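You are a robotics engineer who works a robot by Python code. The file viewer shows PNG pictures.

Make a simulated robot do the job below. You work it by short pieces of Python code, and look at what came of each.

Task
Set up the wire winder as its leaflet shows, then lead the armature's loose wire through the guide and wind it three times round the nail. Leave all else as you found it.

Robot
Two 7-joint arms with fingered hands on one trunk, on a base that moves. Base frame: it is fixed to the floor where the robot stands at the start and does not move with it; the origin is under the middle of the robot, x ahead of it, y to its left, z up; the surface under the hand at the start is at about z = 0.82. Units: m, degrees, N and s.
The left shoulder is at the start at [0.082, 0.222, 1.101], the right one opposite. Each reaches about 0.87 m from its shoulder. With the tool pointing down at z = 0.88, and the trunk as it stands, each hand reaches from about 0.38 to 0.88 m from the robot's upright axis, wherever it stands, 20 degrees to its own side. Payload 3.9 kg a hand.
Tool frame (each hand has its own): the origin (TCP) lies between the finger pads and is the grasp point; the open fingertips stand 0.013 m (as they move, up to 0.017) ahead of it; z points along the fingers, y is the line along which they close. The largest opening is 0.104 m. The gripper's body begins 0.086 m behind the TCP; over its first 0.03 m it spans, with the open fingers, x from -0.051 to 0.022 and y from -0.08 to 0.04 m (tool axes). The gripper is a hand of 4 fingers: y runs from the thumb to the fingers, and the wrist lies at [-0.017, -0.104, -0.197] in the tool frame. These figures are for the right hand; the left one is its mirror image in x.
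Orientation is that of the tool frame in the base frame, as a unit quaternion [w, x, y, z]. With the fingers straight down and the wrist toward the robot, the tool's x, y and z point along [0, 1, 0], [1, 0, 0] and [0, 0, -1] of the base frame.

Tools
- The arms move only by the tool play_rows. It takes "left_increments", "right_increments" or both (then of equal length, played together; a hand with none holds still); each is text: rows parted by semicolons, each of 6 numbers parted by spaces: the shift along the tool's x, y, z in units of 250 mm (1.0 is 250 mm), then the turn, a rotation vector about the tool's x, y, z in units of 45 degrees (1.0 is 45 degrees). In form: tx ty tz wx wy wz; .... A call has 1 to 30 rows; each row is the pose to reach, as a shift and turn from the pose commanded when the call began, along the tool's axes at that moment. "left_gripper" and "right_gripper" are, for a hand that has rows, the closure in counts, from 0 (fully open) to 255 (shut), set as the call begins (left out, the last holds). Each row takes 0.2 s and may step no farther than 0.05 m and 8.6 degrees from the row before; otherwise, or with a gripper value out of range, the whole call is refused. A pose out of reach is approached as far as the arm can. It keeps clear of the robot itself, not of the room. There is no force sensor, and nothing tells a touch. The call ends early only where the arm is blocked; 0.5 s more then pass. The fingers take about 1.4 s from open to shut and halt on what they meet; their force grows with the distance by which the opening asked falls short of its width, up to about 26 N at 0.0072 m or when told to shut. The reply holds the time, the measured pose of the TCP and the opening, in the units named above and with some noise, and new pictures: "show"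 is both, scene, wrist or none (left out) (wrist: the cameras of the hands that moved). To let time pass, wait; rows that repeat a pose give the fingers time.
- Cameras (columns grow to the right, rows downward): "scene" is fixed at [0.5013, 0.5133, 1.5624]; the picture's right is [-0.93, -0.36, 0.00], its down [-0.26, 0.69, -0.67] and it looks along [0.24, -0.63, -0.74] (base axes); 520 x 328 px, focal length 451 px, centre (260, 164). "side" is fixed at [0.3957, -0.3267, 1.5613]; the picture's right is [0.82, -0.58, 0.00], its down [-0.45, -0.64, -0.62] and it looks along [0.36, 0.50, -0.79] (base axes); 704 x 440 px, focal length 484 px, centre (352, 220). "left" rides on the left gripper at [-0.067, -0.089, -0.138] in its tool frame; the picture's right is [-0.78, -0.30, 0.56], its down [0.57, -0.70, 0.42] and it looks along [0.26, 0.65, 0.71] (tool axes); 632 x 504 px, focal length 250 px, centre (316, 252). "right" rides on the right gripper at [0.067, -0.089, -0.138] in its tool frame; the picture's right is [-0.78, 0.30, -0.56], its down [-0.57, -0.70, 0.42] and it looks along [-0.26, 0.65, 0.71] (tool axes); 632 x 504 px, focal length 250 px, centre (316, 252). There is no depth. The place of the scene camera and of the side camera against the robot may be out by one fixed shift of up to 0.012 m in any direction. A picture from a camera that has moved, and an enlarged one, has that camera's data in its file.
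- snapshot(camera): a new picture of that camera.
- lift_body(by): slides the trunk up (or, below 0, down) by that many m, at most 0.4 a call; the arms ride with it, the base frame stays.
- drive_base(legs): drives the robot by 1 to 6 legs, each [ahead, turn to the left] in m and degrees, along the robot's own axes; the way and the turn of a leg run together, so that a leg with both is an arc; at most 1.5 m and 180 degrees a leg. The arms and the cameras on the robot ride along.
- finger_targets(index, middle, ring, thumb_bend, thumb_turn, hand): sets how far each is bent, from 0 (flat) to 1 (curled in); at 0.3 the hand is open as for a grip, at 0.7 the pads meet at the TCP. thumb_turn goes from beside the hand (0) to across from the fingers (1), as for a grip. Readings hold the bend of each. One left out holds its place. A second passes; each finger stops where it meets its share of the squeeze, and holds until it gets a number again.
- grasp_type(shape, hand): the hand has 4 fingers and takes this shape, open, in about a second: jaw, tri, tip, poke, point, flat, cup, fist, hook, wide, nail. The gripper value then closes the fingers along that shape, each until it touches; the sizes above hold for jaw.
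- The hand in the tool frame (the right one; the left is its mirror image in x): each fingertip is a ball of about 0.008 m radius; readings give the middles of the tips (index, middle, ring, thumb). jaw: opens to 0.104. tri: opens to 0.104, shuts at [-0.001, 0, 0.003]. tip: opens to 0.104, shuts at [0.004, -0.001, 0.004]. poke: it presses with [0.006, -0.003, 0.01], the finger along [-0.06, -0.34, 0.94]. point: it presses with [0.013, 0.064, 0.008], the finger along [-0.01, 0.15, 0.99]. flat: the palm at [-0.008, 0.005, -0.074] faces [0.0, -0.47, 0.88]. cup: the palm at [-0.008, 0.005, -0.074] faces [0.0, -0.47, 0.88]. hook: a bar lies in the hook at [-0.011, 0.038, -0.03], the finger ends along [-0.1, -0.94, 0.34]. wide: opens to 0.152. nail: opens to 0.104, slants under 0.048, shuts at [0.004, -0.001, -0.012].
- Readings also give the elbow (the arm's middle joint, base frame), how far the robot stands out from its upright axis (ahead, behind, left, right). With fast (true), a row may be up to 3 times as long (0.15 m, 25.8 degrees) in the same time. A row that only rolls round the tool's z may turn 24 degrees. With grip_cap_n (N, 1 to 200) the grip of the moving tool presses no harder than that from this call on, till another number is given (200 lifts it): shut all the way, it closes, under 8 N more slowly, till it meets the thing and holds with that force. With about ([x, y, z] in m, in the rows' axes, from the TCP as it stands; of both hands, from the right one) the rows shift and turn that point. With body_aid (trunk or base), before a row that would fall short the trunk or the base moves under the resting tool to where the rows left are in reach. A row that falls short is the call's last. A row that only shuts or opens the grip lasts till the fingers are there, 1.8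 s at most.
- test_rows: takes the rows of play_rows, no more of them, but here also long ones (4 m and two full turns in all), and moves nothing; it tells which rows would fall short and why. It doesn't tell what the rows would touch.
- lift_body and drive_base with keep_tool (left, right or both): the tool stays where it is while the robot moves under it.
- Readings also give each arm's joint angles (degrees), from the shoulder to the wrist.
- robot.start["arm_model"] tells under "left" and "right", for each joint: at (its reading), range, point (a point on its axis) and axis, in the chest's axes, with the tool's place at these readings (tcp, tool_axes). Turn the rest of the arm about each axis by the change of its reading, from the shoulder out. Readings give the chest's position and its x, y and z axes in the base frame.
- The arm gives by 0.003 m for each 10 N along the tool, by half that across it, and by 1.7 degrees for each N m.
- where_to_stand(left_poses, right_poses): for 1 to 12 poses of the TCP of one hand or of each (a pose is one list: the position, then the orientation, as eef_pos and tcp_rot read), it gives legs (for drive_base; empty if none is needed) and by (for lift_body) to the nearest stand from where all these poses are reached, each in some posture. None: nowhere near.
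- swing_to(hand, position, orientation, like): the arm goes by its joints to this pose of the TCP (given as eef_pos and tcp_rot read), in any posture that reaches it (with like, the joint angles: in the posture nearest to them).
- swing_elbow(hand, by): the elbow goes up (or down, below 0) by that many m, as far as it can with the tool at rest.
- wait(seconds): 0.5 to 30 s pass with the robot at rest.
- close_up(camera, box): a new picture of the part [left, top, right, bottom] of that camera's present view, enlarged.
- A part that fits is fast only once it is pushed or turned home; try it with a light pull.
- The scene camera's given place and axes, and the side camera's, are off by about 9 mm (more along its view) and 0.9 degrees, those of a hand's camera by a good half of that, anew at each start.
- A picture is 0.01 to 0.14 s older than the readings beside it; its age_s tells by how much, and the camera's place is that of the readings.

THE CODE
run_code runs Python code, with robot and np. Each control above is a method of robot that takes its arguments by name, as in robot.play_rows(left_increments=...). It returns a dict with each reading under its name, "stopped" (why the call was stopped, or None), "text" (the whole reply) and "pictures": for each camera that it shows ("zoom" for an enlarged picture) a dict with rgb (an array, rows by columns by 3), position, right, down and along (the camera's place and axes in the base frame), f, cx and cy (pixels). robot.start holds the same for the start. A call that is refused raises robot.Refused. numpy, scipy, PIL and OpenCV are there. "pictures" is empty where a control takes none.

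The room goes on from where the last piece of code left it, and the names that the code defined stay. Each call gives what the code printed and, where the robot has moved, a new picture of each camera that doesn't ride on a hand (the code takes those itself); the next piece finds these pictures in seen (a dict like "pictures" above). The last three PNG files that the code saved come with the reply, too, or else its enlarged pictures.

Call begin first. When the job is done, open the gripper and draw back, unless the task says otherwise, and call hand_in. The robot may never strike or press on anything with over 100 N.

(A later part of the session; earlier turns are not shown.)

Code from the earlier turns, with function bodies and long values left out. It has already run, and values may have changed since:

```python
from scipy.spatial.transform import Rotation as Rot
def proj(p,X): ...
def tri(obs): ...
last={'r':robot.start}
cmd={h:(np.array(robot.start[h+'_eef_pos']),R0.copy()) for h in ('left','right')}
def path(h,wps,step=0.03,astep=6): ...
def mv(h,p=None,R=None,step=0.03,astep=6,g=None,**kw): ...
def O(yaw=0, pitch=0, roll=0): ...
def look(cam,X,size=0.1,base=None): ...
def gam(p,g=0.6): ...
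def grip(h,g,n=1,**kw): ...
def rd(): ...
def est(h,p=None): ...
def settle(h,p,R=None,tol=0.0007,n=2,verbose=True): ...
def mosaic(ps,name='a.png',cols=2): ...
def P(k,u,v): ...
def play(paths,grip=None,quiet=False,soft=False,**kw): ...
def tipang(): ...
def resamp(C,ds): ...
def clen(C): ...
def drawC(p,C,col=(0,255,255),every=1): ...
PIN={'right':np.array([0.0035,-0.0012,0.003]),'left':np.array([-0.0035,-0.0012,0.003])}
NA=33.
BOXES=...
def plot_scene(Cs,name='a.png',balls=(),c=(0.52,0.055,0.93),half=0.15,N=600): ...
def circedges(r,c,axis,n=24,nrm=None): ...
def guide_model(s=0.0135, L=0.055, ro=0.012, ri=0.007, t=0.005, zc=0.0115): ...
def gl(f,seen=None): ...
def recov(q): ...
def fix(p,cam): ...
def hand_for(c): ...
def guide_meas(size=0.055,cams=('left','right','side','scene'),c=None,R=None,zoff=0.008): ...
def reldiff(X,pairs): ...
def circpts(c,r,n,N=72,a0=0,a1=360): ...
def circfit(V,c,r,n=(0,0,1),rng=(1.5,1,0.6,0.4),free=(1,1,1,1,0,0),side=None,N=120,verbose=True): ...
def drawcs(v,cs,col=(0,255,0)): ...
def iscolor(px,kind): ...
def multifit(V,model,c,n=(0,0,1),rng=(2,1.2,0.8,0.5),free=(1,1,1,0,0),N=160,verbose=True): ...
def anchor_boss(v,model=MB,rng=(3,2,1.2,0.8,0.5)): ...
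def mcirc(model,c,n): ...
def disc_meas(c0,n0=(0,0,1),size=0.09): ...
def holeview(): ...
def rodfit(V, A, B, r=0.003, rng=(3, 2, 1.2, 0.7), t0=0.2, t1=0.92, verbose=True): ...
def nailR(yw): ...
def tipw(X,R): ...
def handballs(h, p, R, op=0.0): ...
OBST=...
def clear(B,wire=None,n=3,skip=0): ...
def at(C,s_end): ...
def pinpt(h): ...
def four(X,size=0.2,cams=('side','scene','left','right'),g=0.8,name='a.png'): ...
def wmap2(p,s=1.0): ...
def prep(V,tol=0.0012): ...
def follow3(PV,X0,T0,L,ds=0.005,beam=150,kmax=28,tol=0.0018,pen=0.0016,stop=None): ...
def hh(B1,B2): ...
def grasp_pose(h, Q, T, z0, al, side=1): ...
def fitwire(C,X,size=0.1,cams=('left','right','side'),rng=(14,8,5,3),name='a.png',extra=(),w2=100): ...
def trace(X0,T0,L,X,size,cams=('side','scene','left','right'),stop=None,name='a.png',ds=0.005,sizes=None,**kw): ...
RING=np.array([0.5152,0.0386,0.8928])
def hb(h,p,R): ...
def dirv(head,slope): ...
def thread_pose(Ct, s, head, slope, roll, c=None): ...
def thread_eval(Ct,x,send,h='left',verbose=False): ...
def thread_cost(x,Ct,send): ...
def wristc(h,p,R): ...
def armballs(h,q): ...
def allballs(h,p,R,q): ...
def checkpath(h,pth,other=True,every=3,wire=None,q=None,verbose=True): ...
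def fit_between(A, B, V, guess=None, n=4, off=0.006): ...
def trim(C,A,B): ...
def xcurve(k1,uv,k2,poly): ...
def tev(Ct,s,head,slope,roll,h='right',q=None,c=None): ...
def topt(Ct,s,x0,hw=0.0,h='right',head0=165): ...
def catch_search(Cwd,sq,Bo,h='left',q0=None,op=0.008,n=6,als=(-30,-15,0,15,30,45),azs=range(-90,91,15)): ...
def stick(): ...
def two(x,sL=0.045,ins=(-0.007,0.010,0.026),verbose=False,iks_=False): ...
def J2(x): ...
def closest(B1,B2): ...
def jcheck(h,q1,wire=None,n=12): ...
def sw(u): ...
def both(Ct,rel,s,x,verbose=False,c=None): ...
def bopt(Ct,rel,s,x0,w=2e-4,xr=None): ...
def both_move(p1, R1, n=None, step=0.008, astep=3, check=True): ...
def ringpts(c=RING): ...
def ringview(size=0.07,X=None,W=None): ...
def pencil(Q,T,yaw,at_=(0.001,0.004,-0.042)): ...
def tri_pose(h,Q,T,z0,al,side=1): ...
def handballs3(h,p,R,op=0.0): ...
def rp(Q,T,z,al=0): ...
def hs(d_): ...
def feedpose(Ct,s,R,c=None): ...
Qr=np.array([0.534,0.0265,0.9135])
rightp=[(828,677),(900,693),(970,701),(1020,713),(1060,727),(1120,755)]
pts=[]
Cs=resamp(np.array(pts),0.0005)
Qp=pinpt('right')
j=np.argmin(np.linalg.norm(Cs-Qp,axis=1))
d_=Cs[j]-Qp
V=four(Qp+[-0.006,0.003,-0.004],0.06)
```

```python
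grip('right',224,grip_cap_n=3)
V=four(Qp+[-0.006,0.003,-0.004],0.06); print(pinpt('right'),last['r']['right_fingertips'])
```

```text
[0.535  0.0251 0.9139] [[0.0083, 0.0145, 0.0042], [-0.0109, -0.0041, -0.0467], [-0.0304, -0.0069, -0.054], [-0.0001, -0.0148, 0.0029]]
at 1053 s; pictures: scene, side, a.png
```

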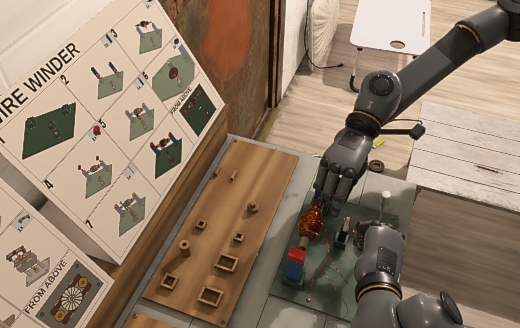

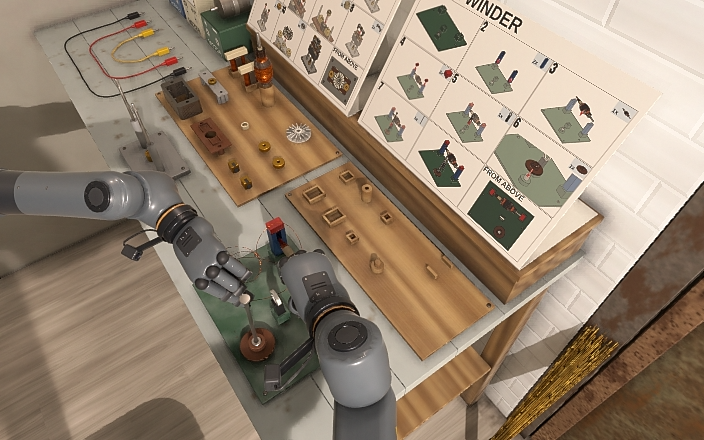

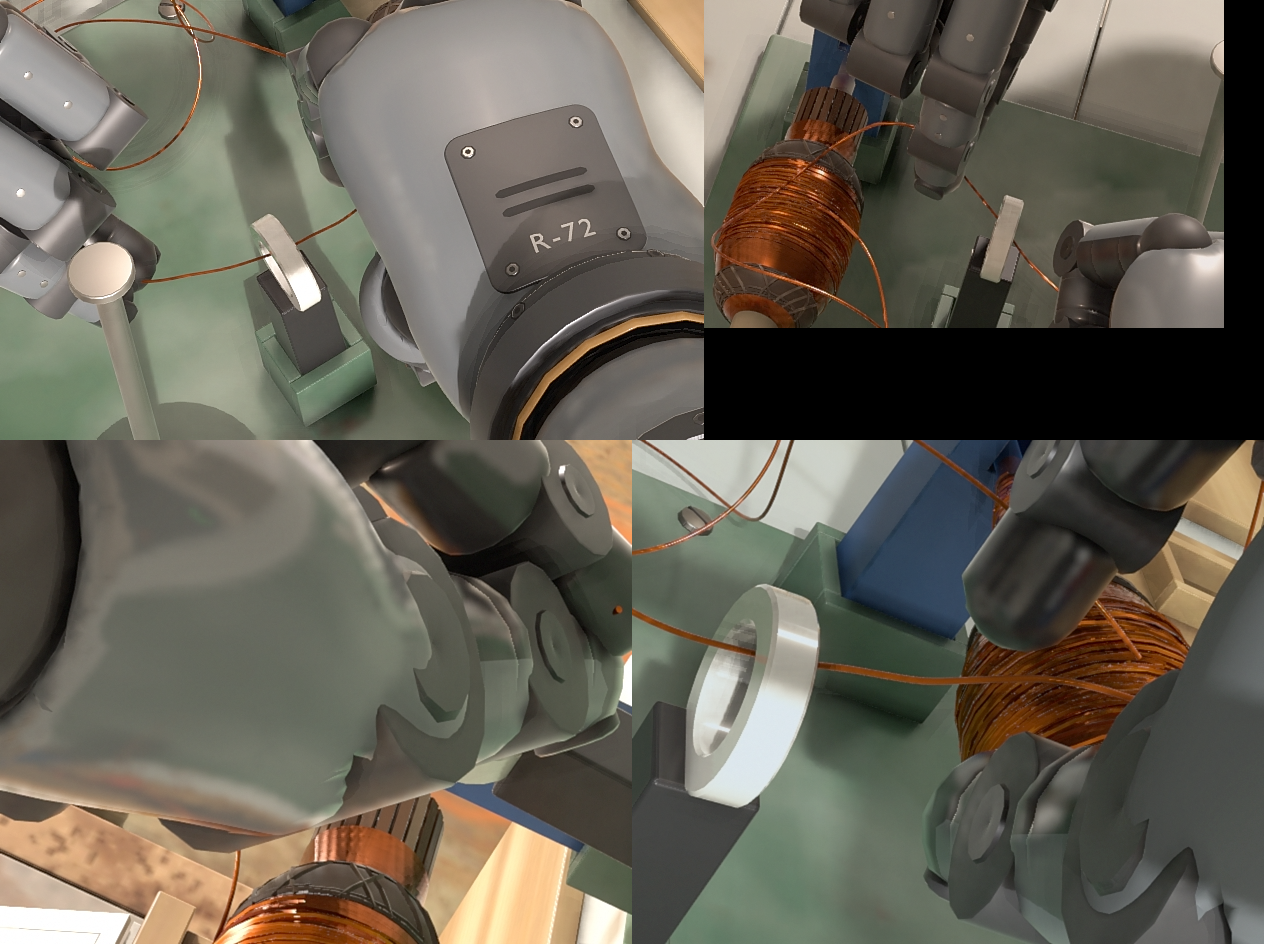

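```python
rightp=[(818,664),(880,675),(950,681),(1010,678),(1070,681),(1135,697)]
pts=[]
for uv in [(995,216),(980,196),(964,178),(948,160),(932,141)]:
    X,b=xcurve(1,uv,3,rightp); print(np.round(X,4),round(b[0],4),np.round(b[1:])); pts.append(X)
for uv in [(330,228),(356,211)]:
    X,b=xcurve(0,uv,3,rightp); print('s',np.round(X,4),round(b[0],4),np.round(b[1:]))
pR,RR=est('right'); Qp=pinpt('right'); Cs=resamp(np.array(pts),0.0005); j=np.argmin(np.linalg.norm(Cs-Qp,axis=1)); d_=Cs[j]-Qp; print(d_,d_@RR,hs(pts[1]-pts[4]))
d_=d_+RR[:,2]*0.002; print(clear(hb('right',pR+d_,RR),None,2))
mv('right',cmd['right'][0]+d_,None); grip('right',240,grip_cap_n=3); grip('right',255,grip_cap_n=3); print(last['r']['right_fingertips'])
V=four(Qp+[-0.006,0.003,-0.004],0.06)
```

```text
[0.5168 0.0365 0.9011] 0.0014 [818. 664.]
[0.5219 0.0337 0.9043] 0.0 [866. 673.]
[0.5278 0.0317 0.908 ] 0.0 [928. 679.]
[0.5337 0.0302 0.9122] 0.0 [990. 679.]
[0.5396 0.0283 0.9166] 0.0 [1055.  680.]
s [0.5237 0.0306 0.9076] 0.0 [897. 676.]
s [0.5305 0.0284 0.9123] 0.0 [971. 680.]
[0.0011 0.0044 0.0001] [0.    0.004 0.002] (163, 34)
[('ring', 9.7), ('arm', 13.6)]
right pos [0.5396 0.0308 0.914 ] err mm [-0.4  1.  -0.7] aerr 0.29 w 0.0134 t 1053.9 stop None
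[[0.0072, 0.0045, 0.0054], [-0.0106, -0.0043, -0.0462], [-0.0302, -0.0074, -0.0534], [0.0005, -0.005, 0.0041]]
at 1056 s; pictures: scene, side, a.png
```

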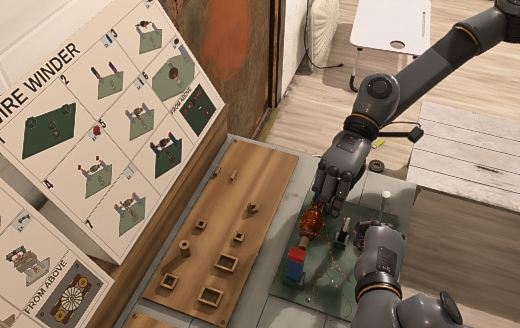

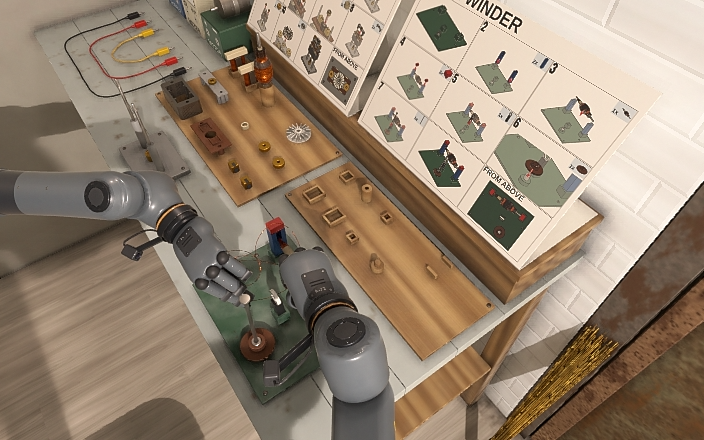

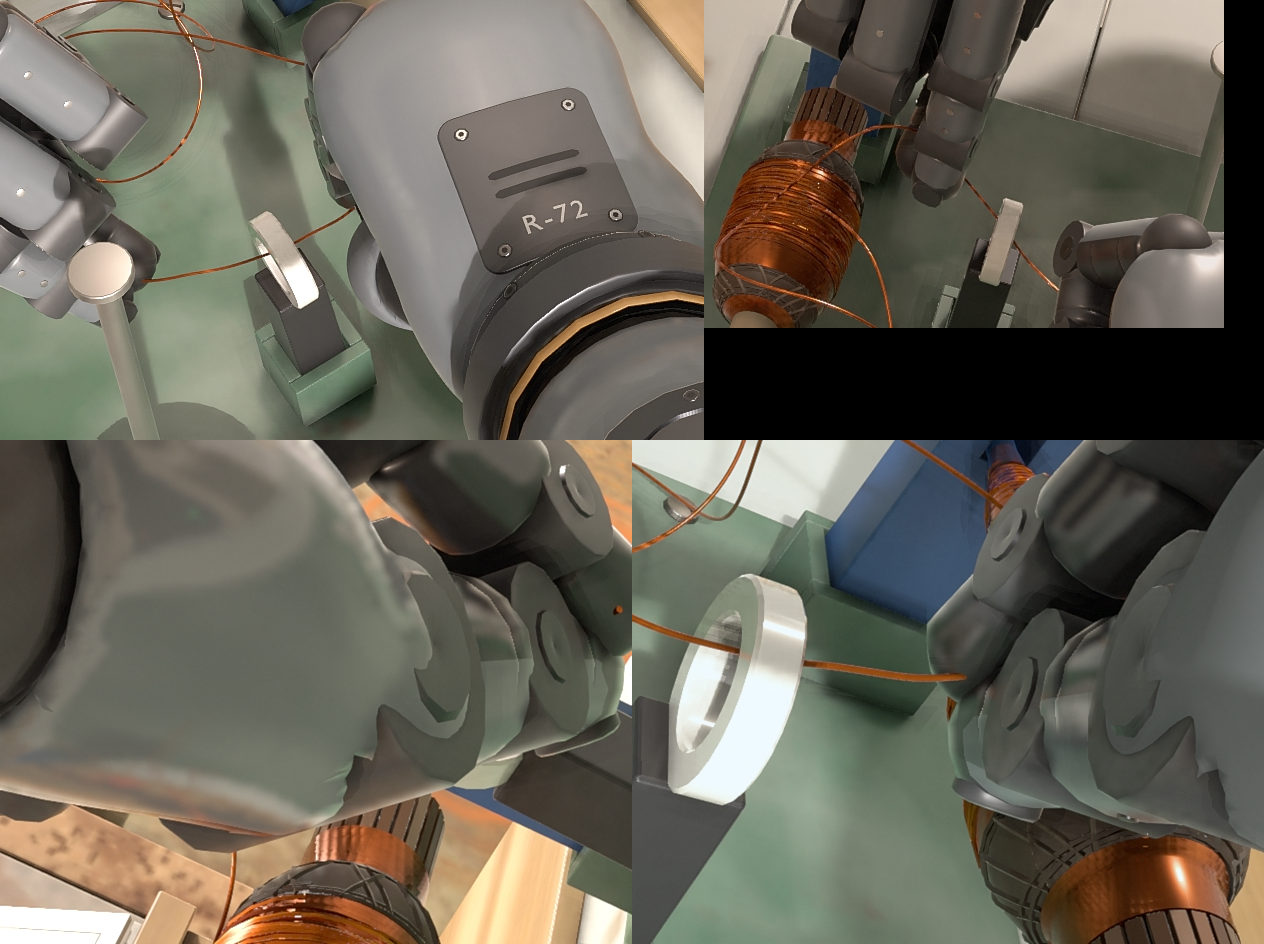

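```python
grip('left',218,grip_cap_n=4)
pR,RR=est('right'); d_=np.array([0.533,0.032,0.8985])-pinpt('right'); print(d_,clear(hb('right',pR+d_,RR),None,2))
mv('right',cmd['right'][0]+d_,None,step=0.003)
V=four([0.492,0.049,0.887],0.09)
```

```text
[-0.004   0.0008 -0.0124] [('ring', 4.0), ('stem', 9.7)]
right pos [0.5361 0.0305 0.9014] err mm [ 0.  -0.1 -0.9] aerr 0.16 w 0.0 t 1058.6 stop None
at 1059 s; pictures: scene, side, a.png
```

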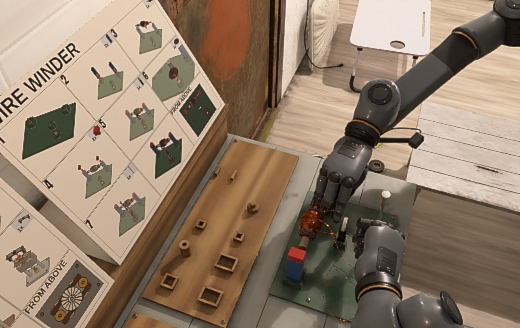

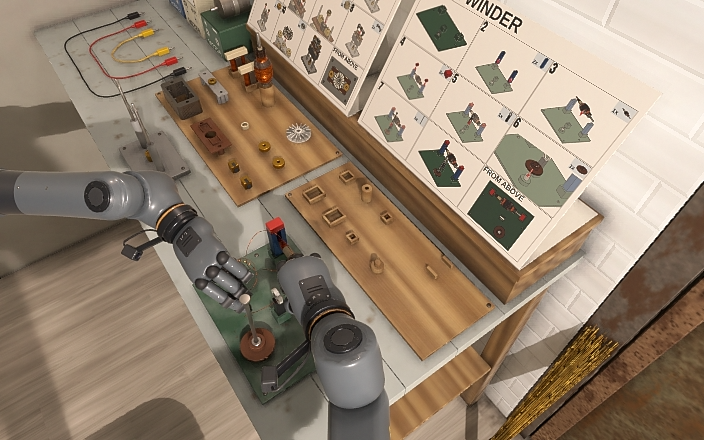

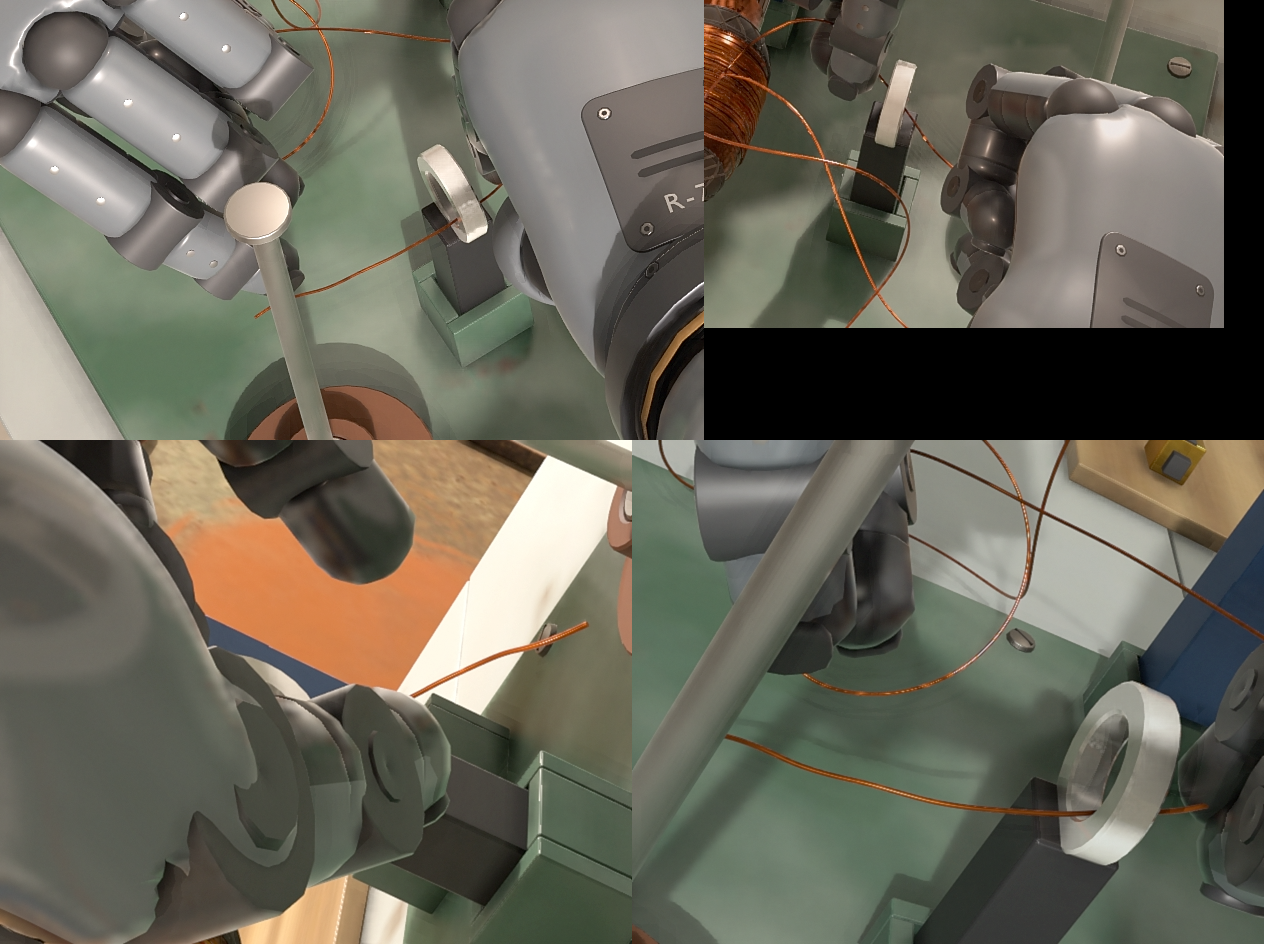

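```python
tipE,e=tri([P(0,256,317),P(2,588,624)]); print(tipE,e)
rightp=[(727,737),(780,757),(840,779),(920,799),(1000,811),(1090,814)]
pts=[]
for uv in [(297,296),(330,284),(365,268),(400,251),(430,236),(455,222)]:
    X,b=xcurve(0,uv,3,rightp); print(np.round(X,4),round(b[0],4)); pts.append(X)
for uv in [(953,167),(935,147),(915,124)]:
    X,b=xcurve(1,uv,3,rightp); print('c',np.round(X,4),round(b[0],4))
for uv in [(520,649),(470,666),(415,694)]:
    X,b=xcurve(2,uv,3,rightp); print('l',np.round(X,4),round(b[0],4))
Cs=resamp(np.array(pts[::-1]+[tipE]),0.001); print(clen(Cs))
Bo=allballs('right',*est('right'),np.array(last['r']['right_joint angles']))
for sq in (0.028,0.034):
    print(at(Cs,sq)); res=catch_search(Cs,sq,Bo,q0=np.array(last['r']['left_joint angles']),op=0.007,n=3,als=(-25,-15,-5),azs=range(10,41,8))
```

```text
[0.4608 0.0523 0.8616] [0.001, 0.001]
[0.4727 0.0498 0.8659] 0.0
[0.4811 0.0467 0.8681] 0.0
[0.4903 0.0441 0.8707] 0.0001
[0.4995 0.0406 0.8754] 0.0001
[0.507  0.0369 0.881 ] 0.0001
[0.5132 0.0333 0.8871] 0.0
c [0.4948 0.0417 0.8733] 0.0
c [0.5015 0.0392 0.877 ] 0.0001
c [0.5091 0.0367 0.882 ] 0.0
l [0.4698 0.0496 0.8662] 0.0
l [0.4791 0.0453 0.8693] 0.0
l [0.4906 0.0417 0.8728] 0.0
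0.062383495690330935
(array([0.4866, 0.0451, 0.8696]), array([-0.9232,  0.265 , -0.2785]))
5.2 -1 -15 26 ('stem', 12.1) 30 43 ('head', 22.1) [ 0.35 -0.54 -0.76] [  76   61  -76  134   75  -84 -160] 10
5.0 -1 -15 18 ('head', 7.3) 31 32 ('head', 15.1) [ 0.4  -0.43 -0.81] [  84   56  -84  132   75  -88 -154] 12
4.9 1 -25 26 ('nail', 10.3) 17 130 ('table', 19.9) [ 0.5  -0.56 -0.66] [  7  62 -29 134  90 -15 -50] 10
(array([0.492 , 0.0435, 0.8715]), array([-0.8739,  0.3036, -0.3797]))
4.7 -1 -5 18 ('head', 5.5) 26 26 ('head', 15.3) [ 0.31 -0.44 -0.84] [  87   56  -85  129   80  -87 -163] 9
4.4 1 -25 18 ('nail', 5.0) 17 126 ('table', 25.8) [ 0.59 -0.5  -0.64] [  8  62 -31 135  78 -14 -49] 9
4.2 -1 -15 18 ('stem', 7.4) 27 46 ('head', 17.4) [ 0.46 -0.48 -0.75] [  82   58  -85  136   66  -86 -154] 8
at 1059 s; pictures: none, as the robot has not moved
```

```python
Q,T=at(Cs,0.031); Q=Q+[0,-0.0008,0.0005]
pC,RC=grasp_pose('left',Q,T,Rot.from_rotvec(T*np.radians(23)).apply([0,0,-1.]),-21,1); pC=pC+RC[:,2]*0.0012
print(Q,clear(handballs('left',pC,RC,0.009),None,3),closest(handballs('left',pC,RC,0.009),Bo)[0])
off=cmd['left'][0]-est('left')[0]
LL=path('left',[(pC-RC[:,2]*0.018+off,RC),(pC+off,RC)],step=0.006,astep=4); checkpath('left',LL,every=1); play({'left':LL}); settle('left',pC,tol=0.0006)
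grip('left',238,grip_cap_n=4); print(last['r']['left_fingertips'])
V=four(Q,0.05)
```

```text
[0.4894 0.0436 0.8709] [('nail', 6.6), ('stem', 8.6), ('sockG', 10.9)] 11
left margin 8 other arm 11 [('stem', 5.9), ('nail', 11.1), ('ring', 14.0), ('sockG', 14.4)] q [9, 61, -28, 133, 88, -20, -50]
left pos [0.4911 0.045  0.8737] err mm [-0.1 -0.6  0.3] aerr 0.28 w 0.014 t 1060.8 stop None
settled [0.4911 0.0446 0.8749] err [-0.6 -0.3  0.8] cmd off [-1.4 -0.2  1.2]
[[-0.0073, 0.0065, 0.0021], [0.0113, -0.003, -0.0534], [0.0296, -0.0061, -0.061], [-0.0004, -0.0103, 0.0012]]
at 1067 s; pictures: scene, side, a.png
```

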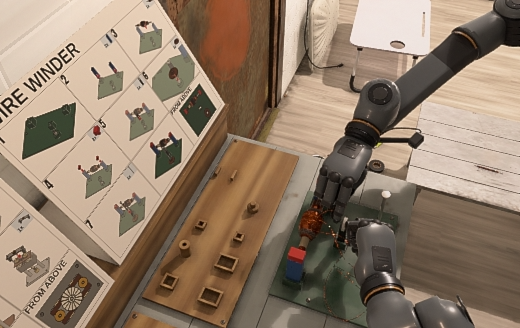

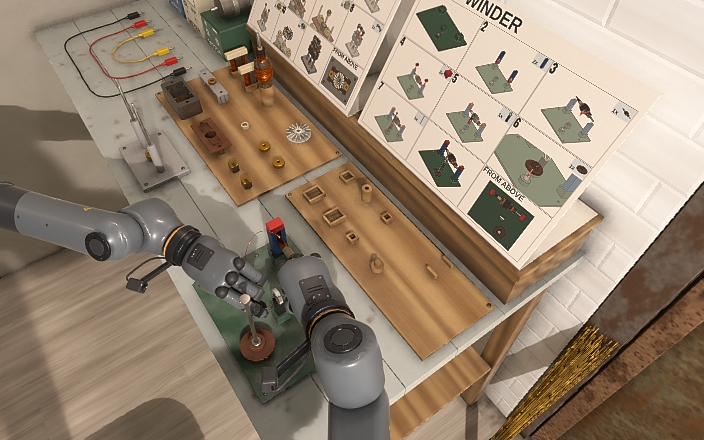

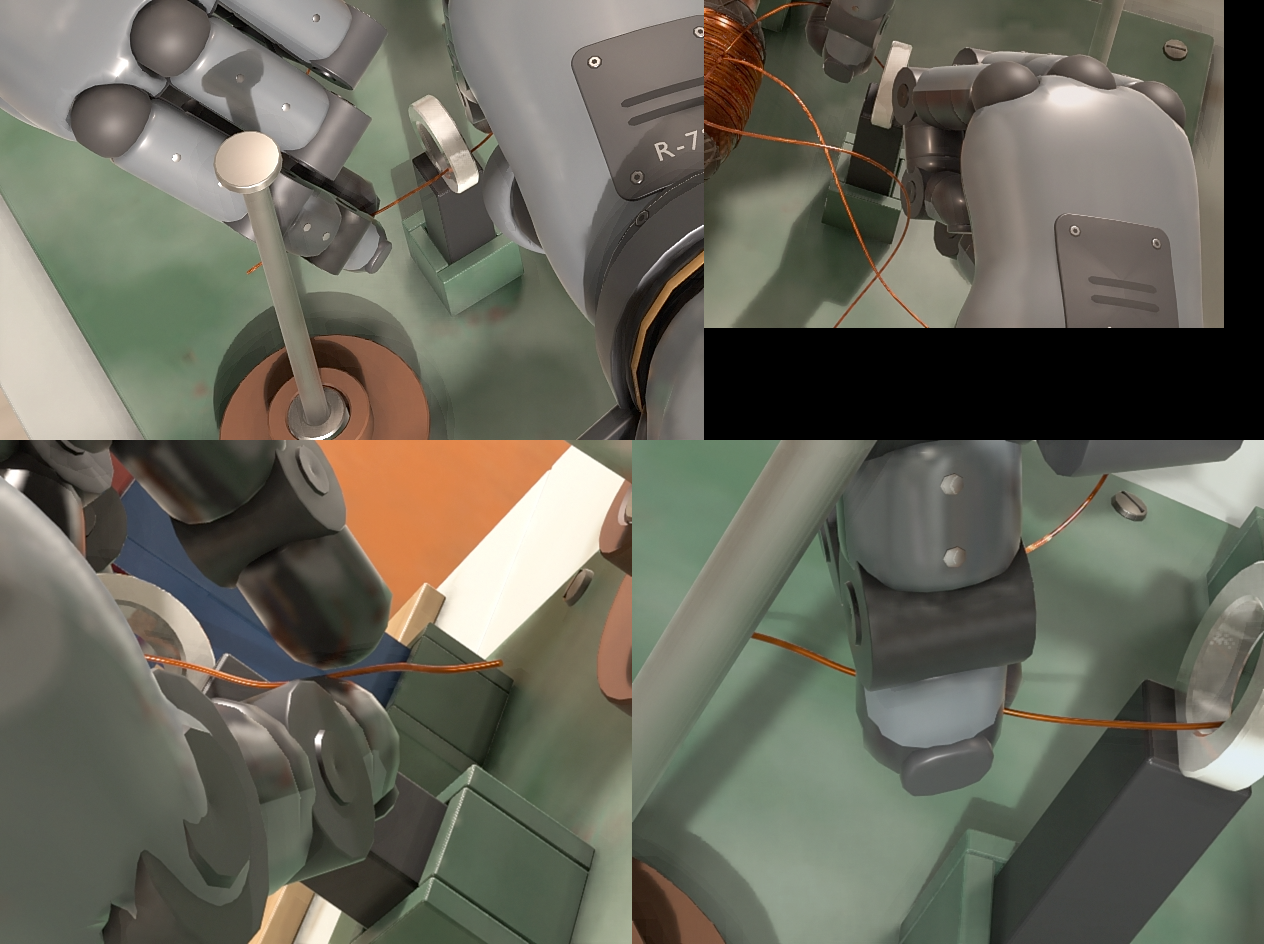

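```python
grip('left',255,grip_cap_n=5); print(last['r']['left_fingertips'])
V=four(Q,0.05)
```

```text
[[-0.0076, 0.0042, 0.0043], [0.0105, -0.0031, -0.0448], [0.0303, -0.0075, -0.0536], [0.0002, -0.0051, 0.0043]]
at 1068 s; pictures: scene, side, a.png
```

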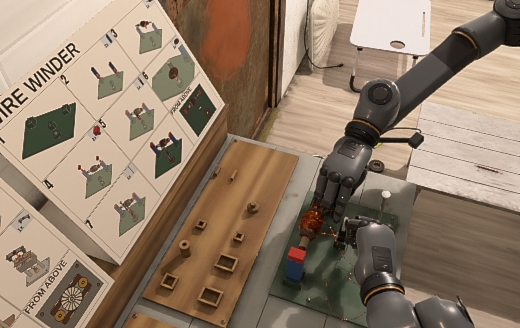

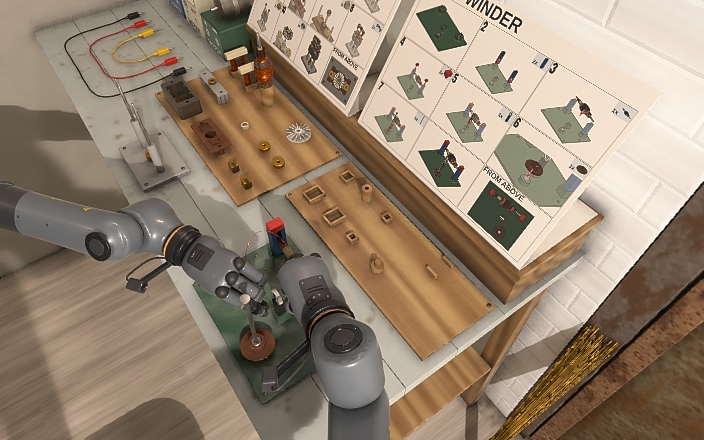

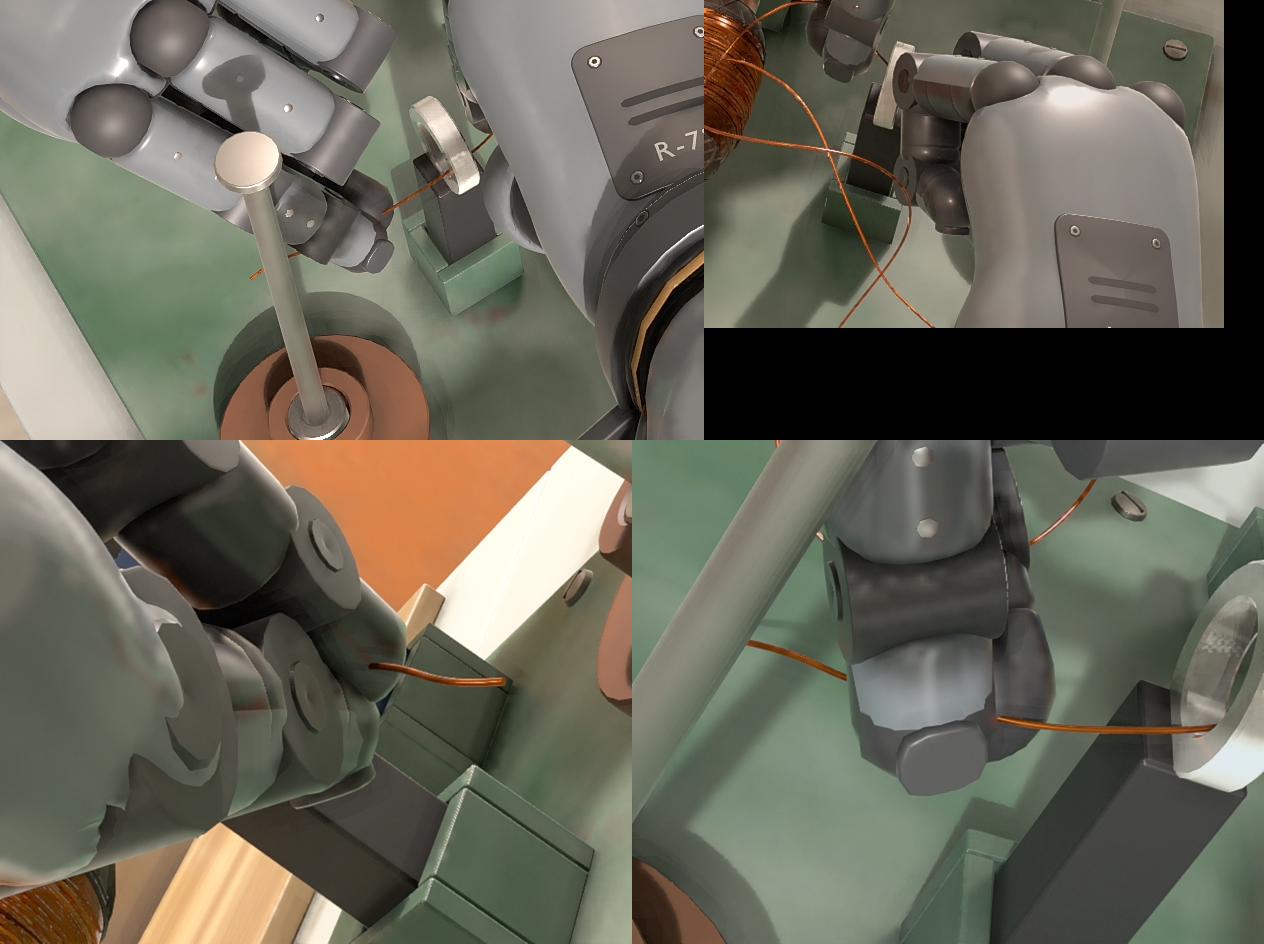

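```python
grip('right',208,grip_cap_n=5); pR,RR=est('right')
pth=path('right',[(cmd['right'][0]-RR[:,2]*0.03+[0.004,0,0],None),(cmd['right'][0]-RR[:,2]*0.07+[0.01,0,0.01],None)],step=0.008); checkpath('right',pth); play({'right':pth})
V=[look(k,[0.53,0.11,0.89],0.30) for k in ('side','scene','left','right')]; PV=prep(V)
Cw,qq=follow3(PV,RING+[0.003,-0.002,0],[0.8,-0.3,0.5],0.80); print(np.round(Cw[::6],3),np.round(qq[::6],1))
mosaic([drawC(gam(v,0.8),Cw) for v in V],'a.png',2); plot_scene([Cw],'b.png',c=(0.53,0.11,0.92),half=0.16,N=420)
```

```text
right margin 41 other arm 14 [('ring', 4.4), ('arm', 14.0), ('stem', 16.6), ('postR', 24.5)] q [78, 70, -87, 103, -17, 30, 104]
right pos [ 0.5433 -0.002   0.9738] err mm [ 1.2  0.3 -0.2] aerr 0.16 w 0.0201 t 1072.1 stop None
[[0.518 0.037 0.893]
 [0.535 0.028 0.915]
 [0.555 0.046 0.926]
 [0.564 0.073 0.933]
 [0.564 0.099 0.946]
 [0.541 0.114 0.956]
 [0.517 0.113 0.94 ]
 [0.509 0.109 0.912]
 [0.515 0.112 0.883]
 [0.527 0.126 0.86 ]
 [0.534 0.15  0.843]
 [0.528 0.175 0.831]
 [0.512 0.199 0.823]
 [0.5   0.225 0.819]
 [0.49  0.239 0.84 ]
 [0.483 0.226 0.864]
 [0.485 0.204 0.885]
 [0.485 0.18  0.901]
 [0.496 0.157 0.89 ]
 [0.507 0.137 0.872]
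 [0.52  0.113 0.865]
 [0.508 0.088 0.871]
 [0.515 0.086 0.897]
 [0.512 0.105 0.919]
 [0.52  0.114 0.944]
 [0.547 0.114 0.954]
 [0.567 0.1   0.941]] [0.5 2.  2.3 2.6 2.9 2.6 2.9 3.1 2.7 3.1 2.6 2.3 1.9 0.9 1.1 1.3 2.1 1.1 2.3 2.9 3.1 2.1 2.3 2.2 2.7 2.8 2.8]
at 1072 s; pictures: scene, side, a.png, b.png
```

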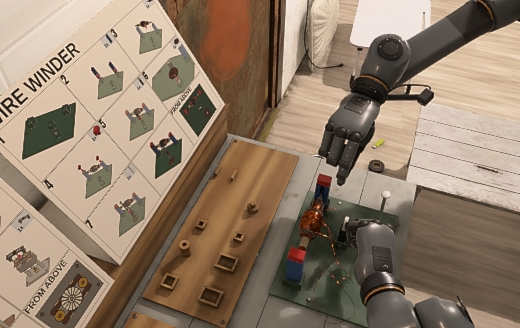

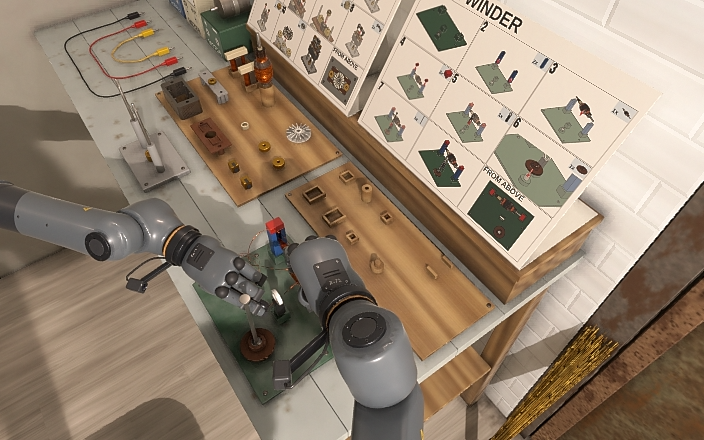

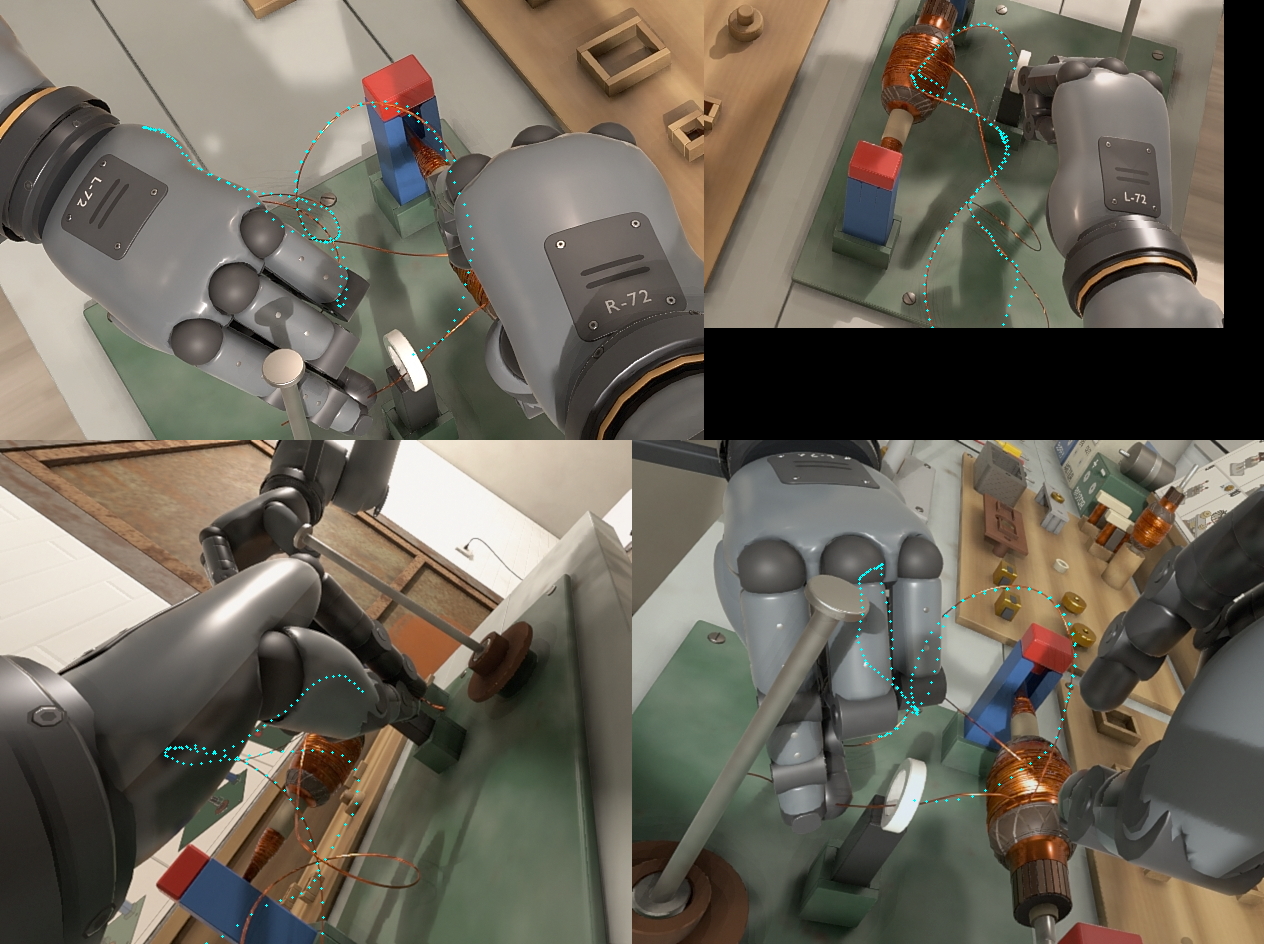

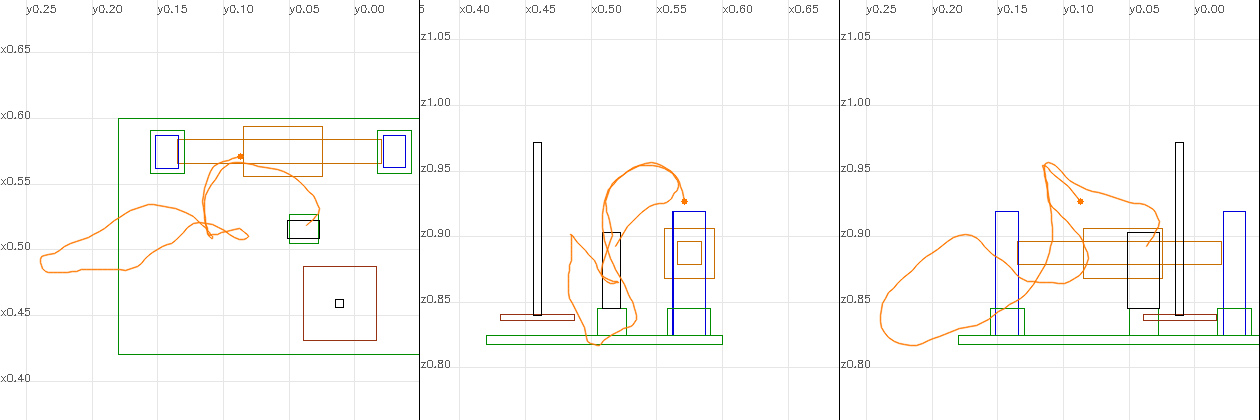

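```python
import inspect
print(cmd['left'], cmd['right'])
print(PIN, RING, NA)
V=ringview(0.16)
```

```text
(array([0.4903, 0.0447, 0.8753]), array([[ 0.8714,  0.0884,  0.4826],
       [ 0.3733, -0.7577, -0.5353],
       [ 0.3184,  0.6466, -0.6932]])) (array([ 0.5421, -0.0023,  0.974 ]), array([[-0.9673,  0.2481,  0.052 ],
       [ 0.2429,  0.8484,  0.4704],
       [ 0.0726,  0.4677, -0.8809]]))
{'right': array([ 0.0035, -0.0012,  0.003 ]), 'left': array([-0.0035, -0.0012,  0.003 ])} [0.5152 0.0386 0.8928] 33.0
at 1072 s; pictures: a.png
```

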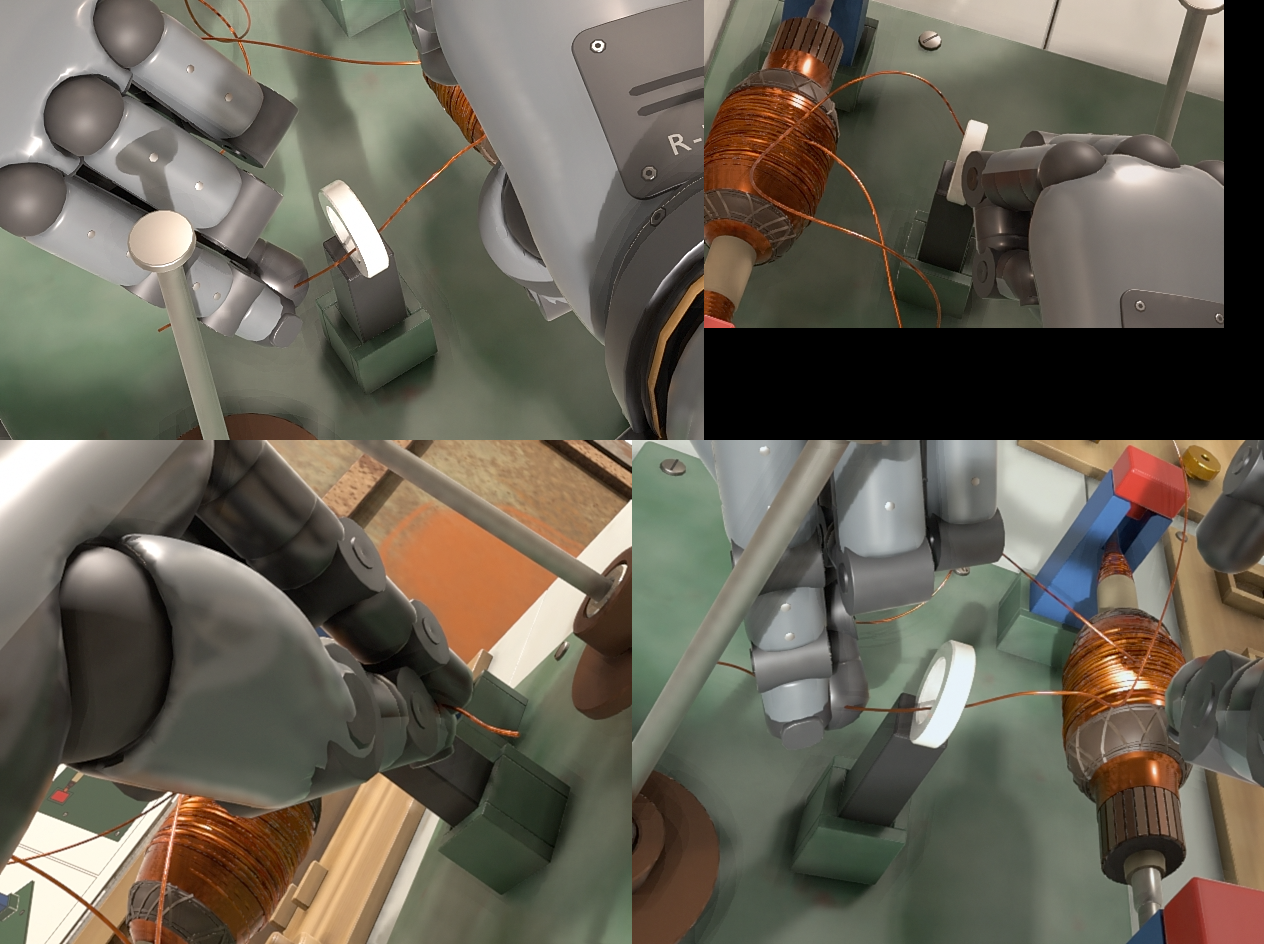

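```python
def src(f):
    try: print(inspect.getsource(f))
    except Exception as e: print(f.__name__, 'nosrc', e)
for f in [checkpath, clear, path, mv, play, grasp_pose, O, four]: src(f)
print(OBST if len(str(OBST))<2500 else len(OBST)); print(BOXES)
print(rd().keys() if hasattr(rd(),'keys') else rd())
```

```text
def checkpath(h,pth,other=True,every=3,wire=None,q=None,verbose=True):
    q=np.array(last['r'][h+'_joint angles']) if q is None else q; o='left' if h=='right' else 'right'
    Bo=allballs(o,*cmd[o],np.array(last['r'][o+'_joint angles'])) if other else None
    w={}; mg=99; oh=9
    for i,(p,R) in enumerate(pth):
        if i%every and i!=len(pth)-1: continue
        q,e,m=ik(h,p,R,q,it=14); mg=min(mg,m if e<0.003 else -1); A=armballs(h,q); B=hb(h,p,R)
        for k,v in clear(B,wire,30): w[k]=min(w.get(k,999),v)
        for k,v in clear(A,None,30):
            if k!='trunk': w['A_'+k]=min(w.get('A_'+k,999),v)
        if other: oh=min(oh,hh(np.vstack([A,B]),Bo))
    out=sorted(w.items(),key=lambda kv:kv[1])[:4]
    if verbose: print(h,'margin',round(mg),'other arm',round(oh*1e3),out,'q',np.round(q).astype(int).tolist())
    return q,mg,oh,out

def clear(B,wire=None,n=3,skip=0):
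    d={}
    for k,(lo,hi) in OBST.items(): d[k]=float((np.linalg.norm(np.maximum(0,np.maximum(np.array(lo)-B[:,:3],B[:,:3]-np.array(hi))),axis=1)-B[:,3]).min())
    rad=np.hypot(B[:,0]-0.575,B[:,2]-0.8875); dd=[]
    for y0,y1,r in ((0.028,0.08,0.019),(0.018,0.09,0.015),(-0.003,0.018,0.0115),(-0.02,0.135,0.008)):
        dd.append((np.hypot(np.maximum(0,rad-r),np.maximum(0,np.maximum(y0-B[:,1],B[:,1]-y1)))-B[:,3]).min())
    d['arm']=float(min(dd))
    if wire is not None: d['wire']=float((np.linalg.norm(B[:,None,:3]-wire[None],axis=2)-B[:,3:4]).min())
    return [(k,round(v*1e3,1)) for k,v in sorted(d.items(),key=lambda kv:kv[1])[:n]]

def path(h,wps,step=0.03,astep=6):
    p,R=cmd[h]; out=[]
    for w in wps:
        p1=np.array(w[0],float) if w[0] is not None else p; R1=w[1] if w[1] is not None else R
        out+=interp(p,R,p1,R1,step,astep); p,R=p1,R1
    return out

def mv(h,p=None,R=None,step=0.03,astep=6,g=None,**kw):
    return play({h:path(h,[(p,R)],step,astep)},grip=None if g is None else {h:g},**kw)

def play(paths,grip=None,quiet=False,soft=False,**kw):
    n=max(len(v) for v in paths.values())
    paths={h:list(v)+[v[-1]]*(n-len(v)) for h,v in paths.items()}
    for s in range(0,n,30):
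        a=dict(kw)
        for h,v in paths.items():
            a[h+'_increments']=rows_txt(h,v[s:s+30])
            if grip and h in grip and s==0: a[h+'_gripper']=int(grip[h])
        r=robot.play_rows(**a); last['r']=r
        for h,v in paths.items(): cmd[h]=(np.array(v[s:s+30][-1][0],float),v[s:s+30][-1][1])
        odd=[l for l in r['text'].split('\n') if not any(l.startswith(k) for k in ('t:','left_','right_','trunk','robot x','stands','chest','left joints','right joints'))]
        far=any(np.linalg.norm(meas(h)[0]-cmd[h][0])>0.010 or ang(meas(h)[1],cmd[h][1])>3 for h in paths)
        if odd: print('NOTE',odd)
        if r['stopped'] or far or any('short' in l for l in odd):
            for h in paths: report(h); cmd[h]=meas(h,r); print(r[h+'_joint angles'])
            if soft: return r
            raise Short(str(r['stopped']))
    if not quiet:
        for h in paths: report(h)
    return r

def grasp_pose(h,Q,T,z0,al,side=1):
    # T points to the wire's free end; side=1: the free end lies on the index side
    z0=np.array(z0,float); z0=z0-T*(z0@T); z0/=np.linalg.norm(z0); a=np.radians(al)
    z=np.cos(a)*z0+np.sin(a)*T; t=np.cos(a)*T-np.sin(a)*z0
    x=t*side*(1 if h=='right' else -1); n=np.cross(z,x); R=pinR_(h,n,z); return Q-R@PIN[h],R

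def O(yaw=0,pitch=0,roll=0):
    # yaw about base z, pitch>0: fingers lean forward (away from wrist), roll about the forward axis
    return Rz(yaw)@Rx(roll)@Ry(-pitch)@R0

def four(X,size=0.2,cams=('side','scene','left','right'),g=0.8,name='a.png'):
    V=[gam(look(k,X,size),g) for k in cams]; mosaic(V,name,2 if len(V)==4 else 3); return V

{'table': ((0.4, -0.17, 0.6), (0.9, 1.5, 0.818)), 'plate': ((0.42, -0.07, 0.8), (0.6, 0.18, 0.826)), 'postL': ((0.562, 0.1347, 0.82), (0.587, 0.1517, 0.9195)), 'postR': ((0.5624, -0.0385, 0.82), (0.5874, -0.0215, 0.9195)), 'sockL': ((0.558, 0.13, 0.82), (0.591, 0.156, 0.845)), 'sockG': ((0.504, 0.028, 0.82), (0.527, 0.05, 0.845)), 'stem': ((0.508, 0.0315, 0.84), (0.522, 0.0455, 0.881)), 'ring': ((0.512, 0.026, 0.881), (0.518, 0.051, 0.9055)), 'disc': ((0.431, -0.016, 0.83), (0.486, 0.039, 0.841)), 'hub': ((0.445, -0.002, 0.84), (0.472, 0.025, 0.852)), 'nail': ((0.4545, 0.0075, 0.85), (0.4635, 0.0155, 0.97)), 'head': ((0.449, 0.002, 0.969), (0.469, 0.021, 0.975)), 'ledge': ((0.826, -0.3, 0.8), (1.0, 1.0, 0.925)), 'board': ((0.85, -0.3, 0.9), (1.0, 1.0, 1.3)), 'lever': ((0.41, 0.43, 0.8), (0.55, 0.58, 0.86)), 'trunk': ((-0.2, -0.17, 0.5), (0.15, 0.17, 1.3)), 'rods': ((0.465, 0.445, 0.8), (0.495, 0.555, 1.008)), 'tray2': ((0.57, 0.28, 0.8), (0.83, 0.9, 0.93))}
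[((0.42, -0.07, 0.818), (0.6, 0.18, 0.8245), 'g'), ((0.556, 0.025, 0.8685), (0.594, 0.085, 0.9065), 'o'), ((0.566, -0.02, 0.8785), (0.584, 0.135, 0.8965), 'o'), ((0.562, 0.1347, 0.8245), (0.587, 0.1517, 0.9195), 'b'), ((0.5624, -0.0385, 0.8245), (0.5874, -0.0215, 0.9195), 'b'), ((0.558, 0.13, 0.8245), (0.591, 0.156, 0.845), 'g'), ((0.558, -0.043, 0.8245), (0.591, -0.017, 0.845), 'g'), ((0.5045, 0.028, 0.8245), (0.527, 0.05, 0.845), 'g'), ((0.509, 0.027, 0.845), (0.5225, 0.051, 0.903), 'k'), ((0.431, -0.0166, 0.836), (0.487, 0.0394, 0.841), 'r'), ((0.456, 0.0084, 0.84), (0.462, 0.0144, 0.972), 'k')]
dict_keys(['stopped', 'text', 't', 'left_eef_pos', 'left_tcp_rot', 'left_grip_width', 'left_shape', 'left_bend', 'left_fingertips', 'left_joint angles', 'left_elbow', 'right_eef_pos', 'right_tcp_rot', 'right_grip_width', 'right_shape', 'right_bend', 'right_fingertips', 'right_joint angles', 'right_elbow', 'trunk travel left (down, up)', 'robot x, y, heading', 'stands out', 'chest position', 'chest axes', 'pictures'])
at 1073 s; pictures: scene, side
```

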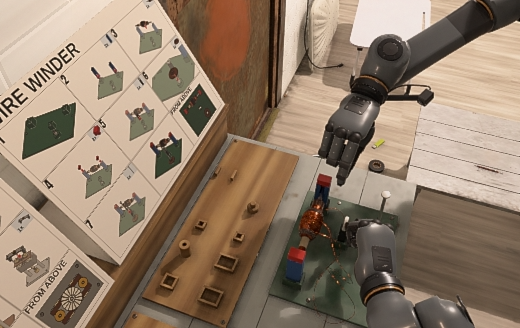

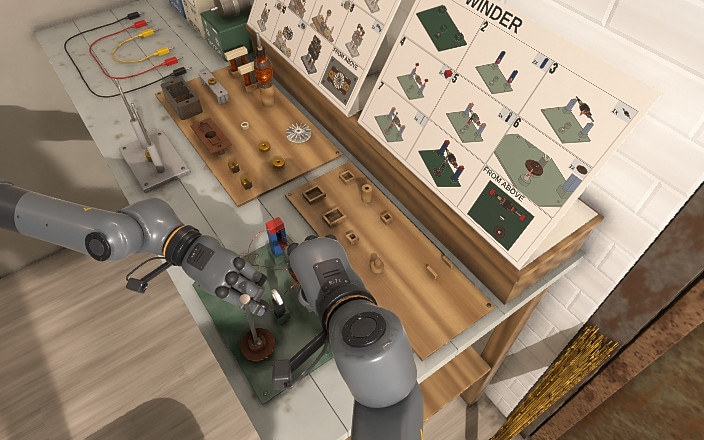

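```python
V=four(np.array([0.52,0.08,0.88]),0.5)
```

```text
at 1073 s; pictures: a.png
```

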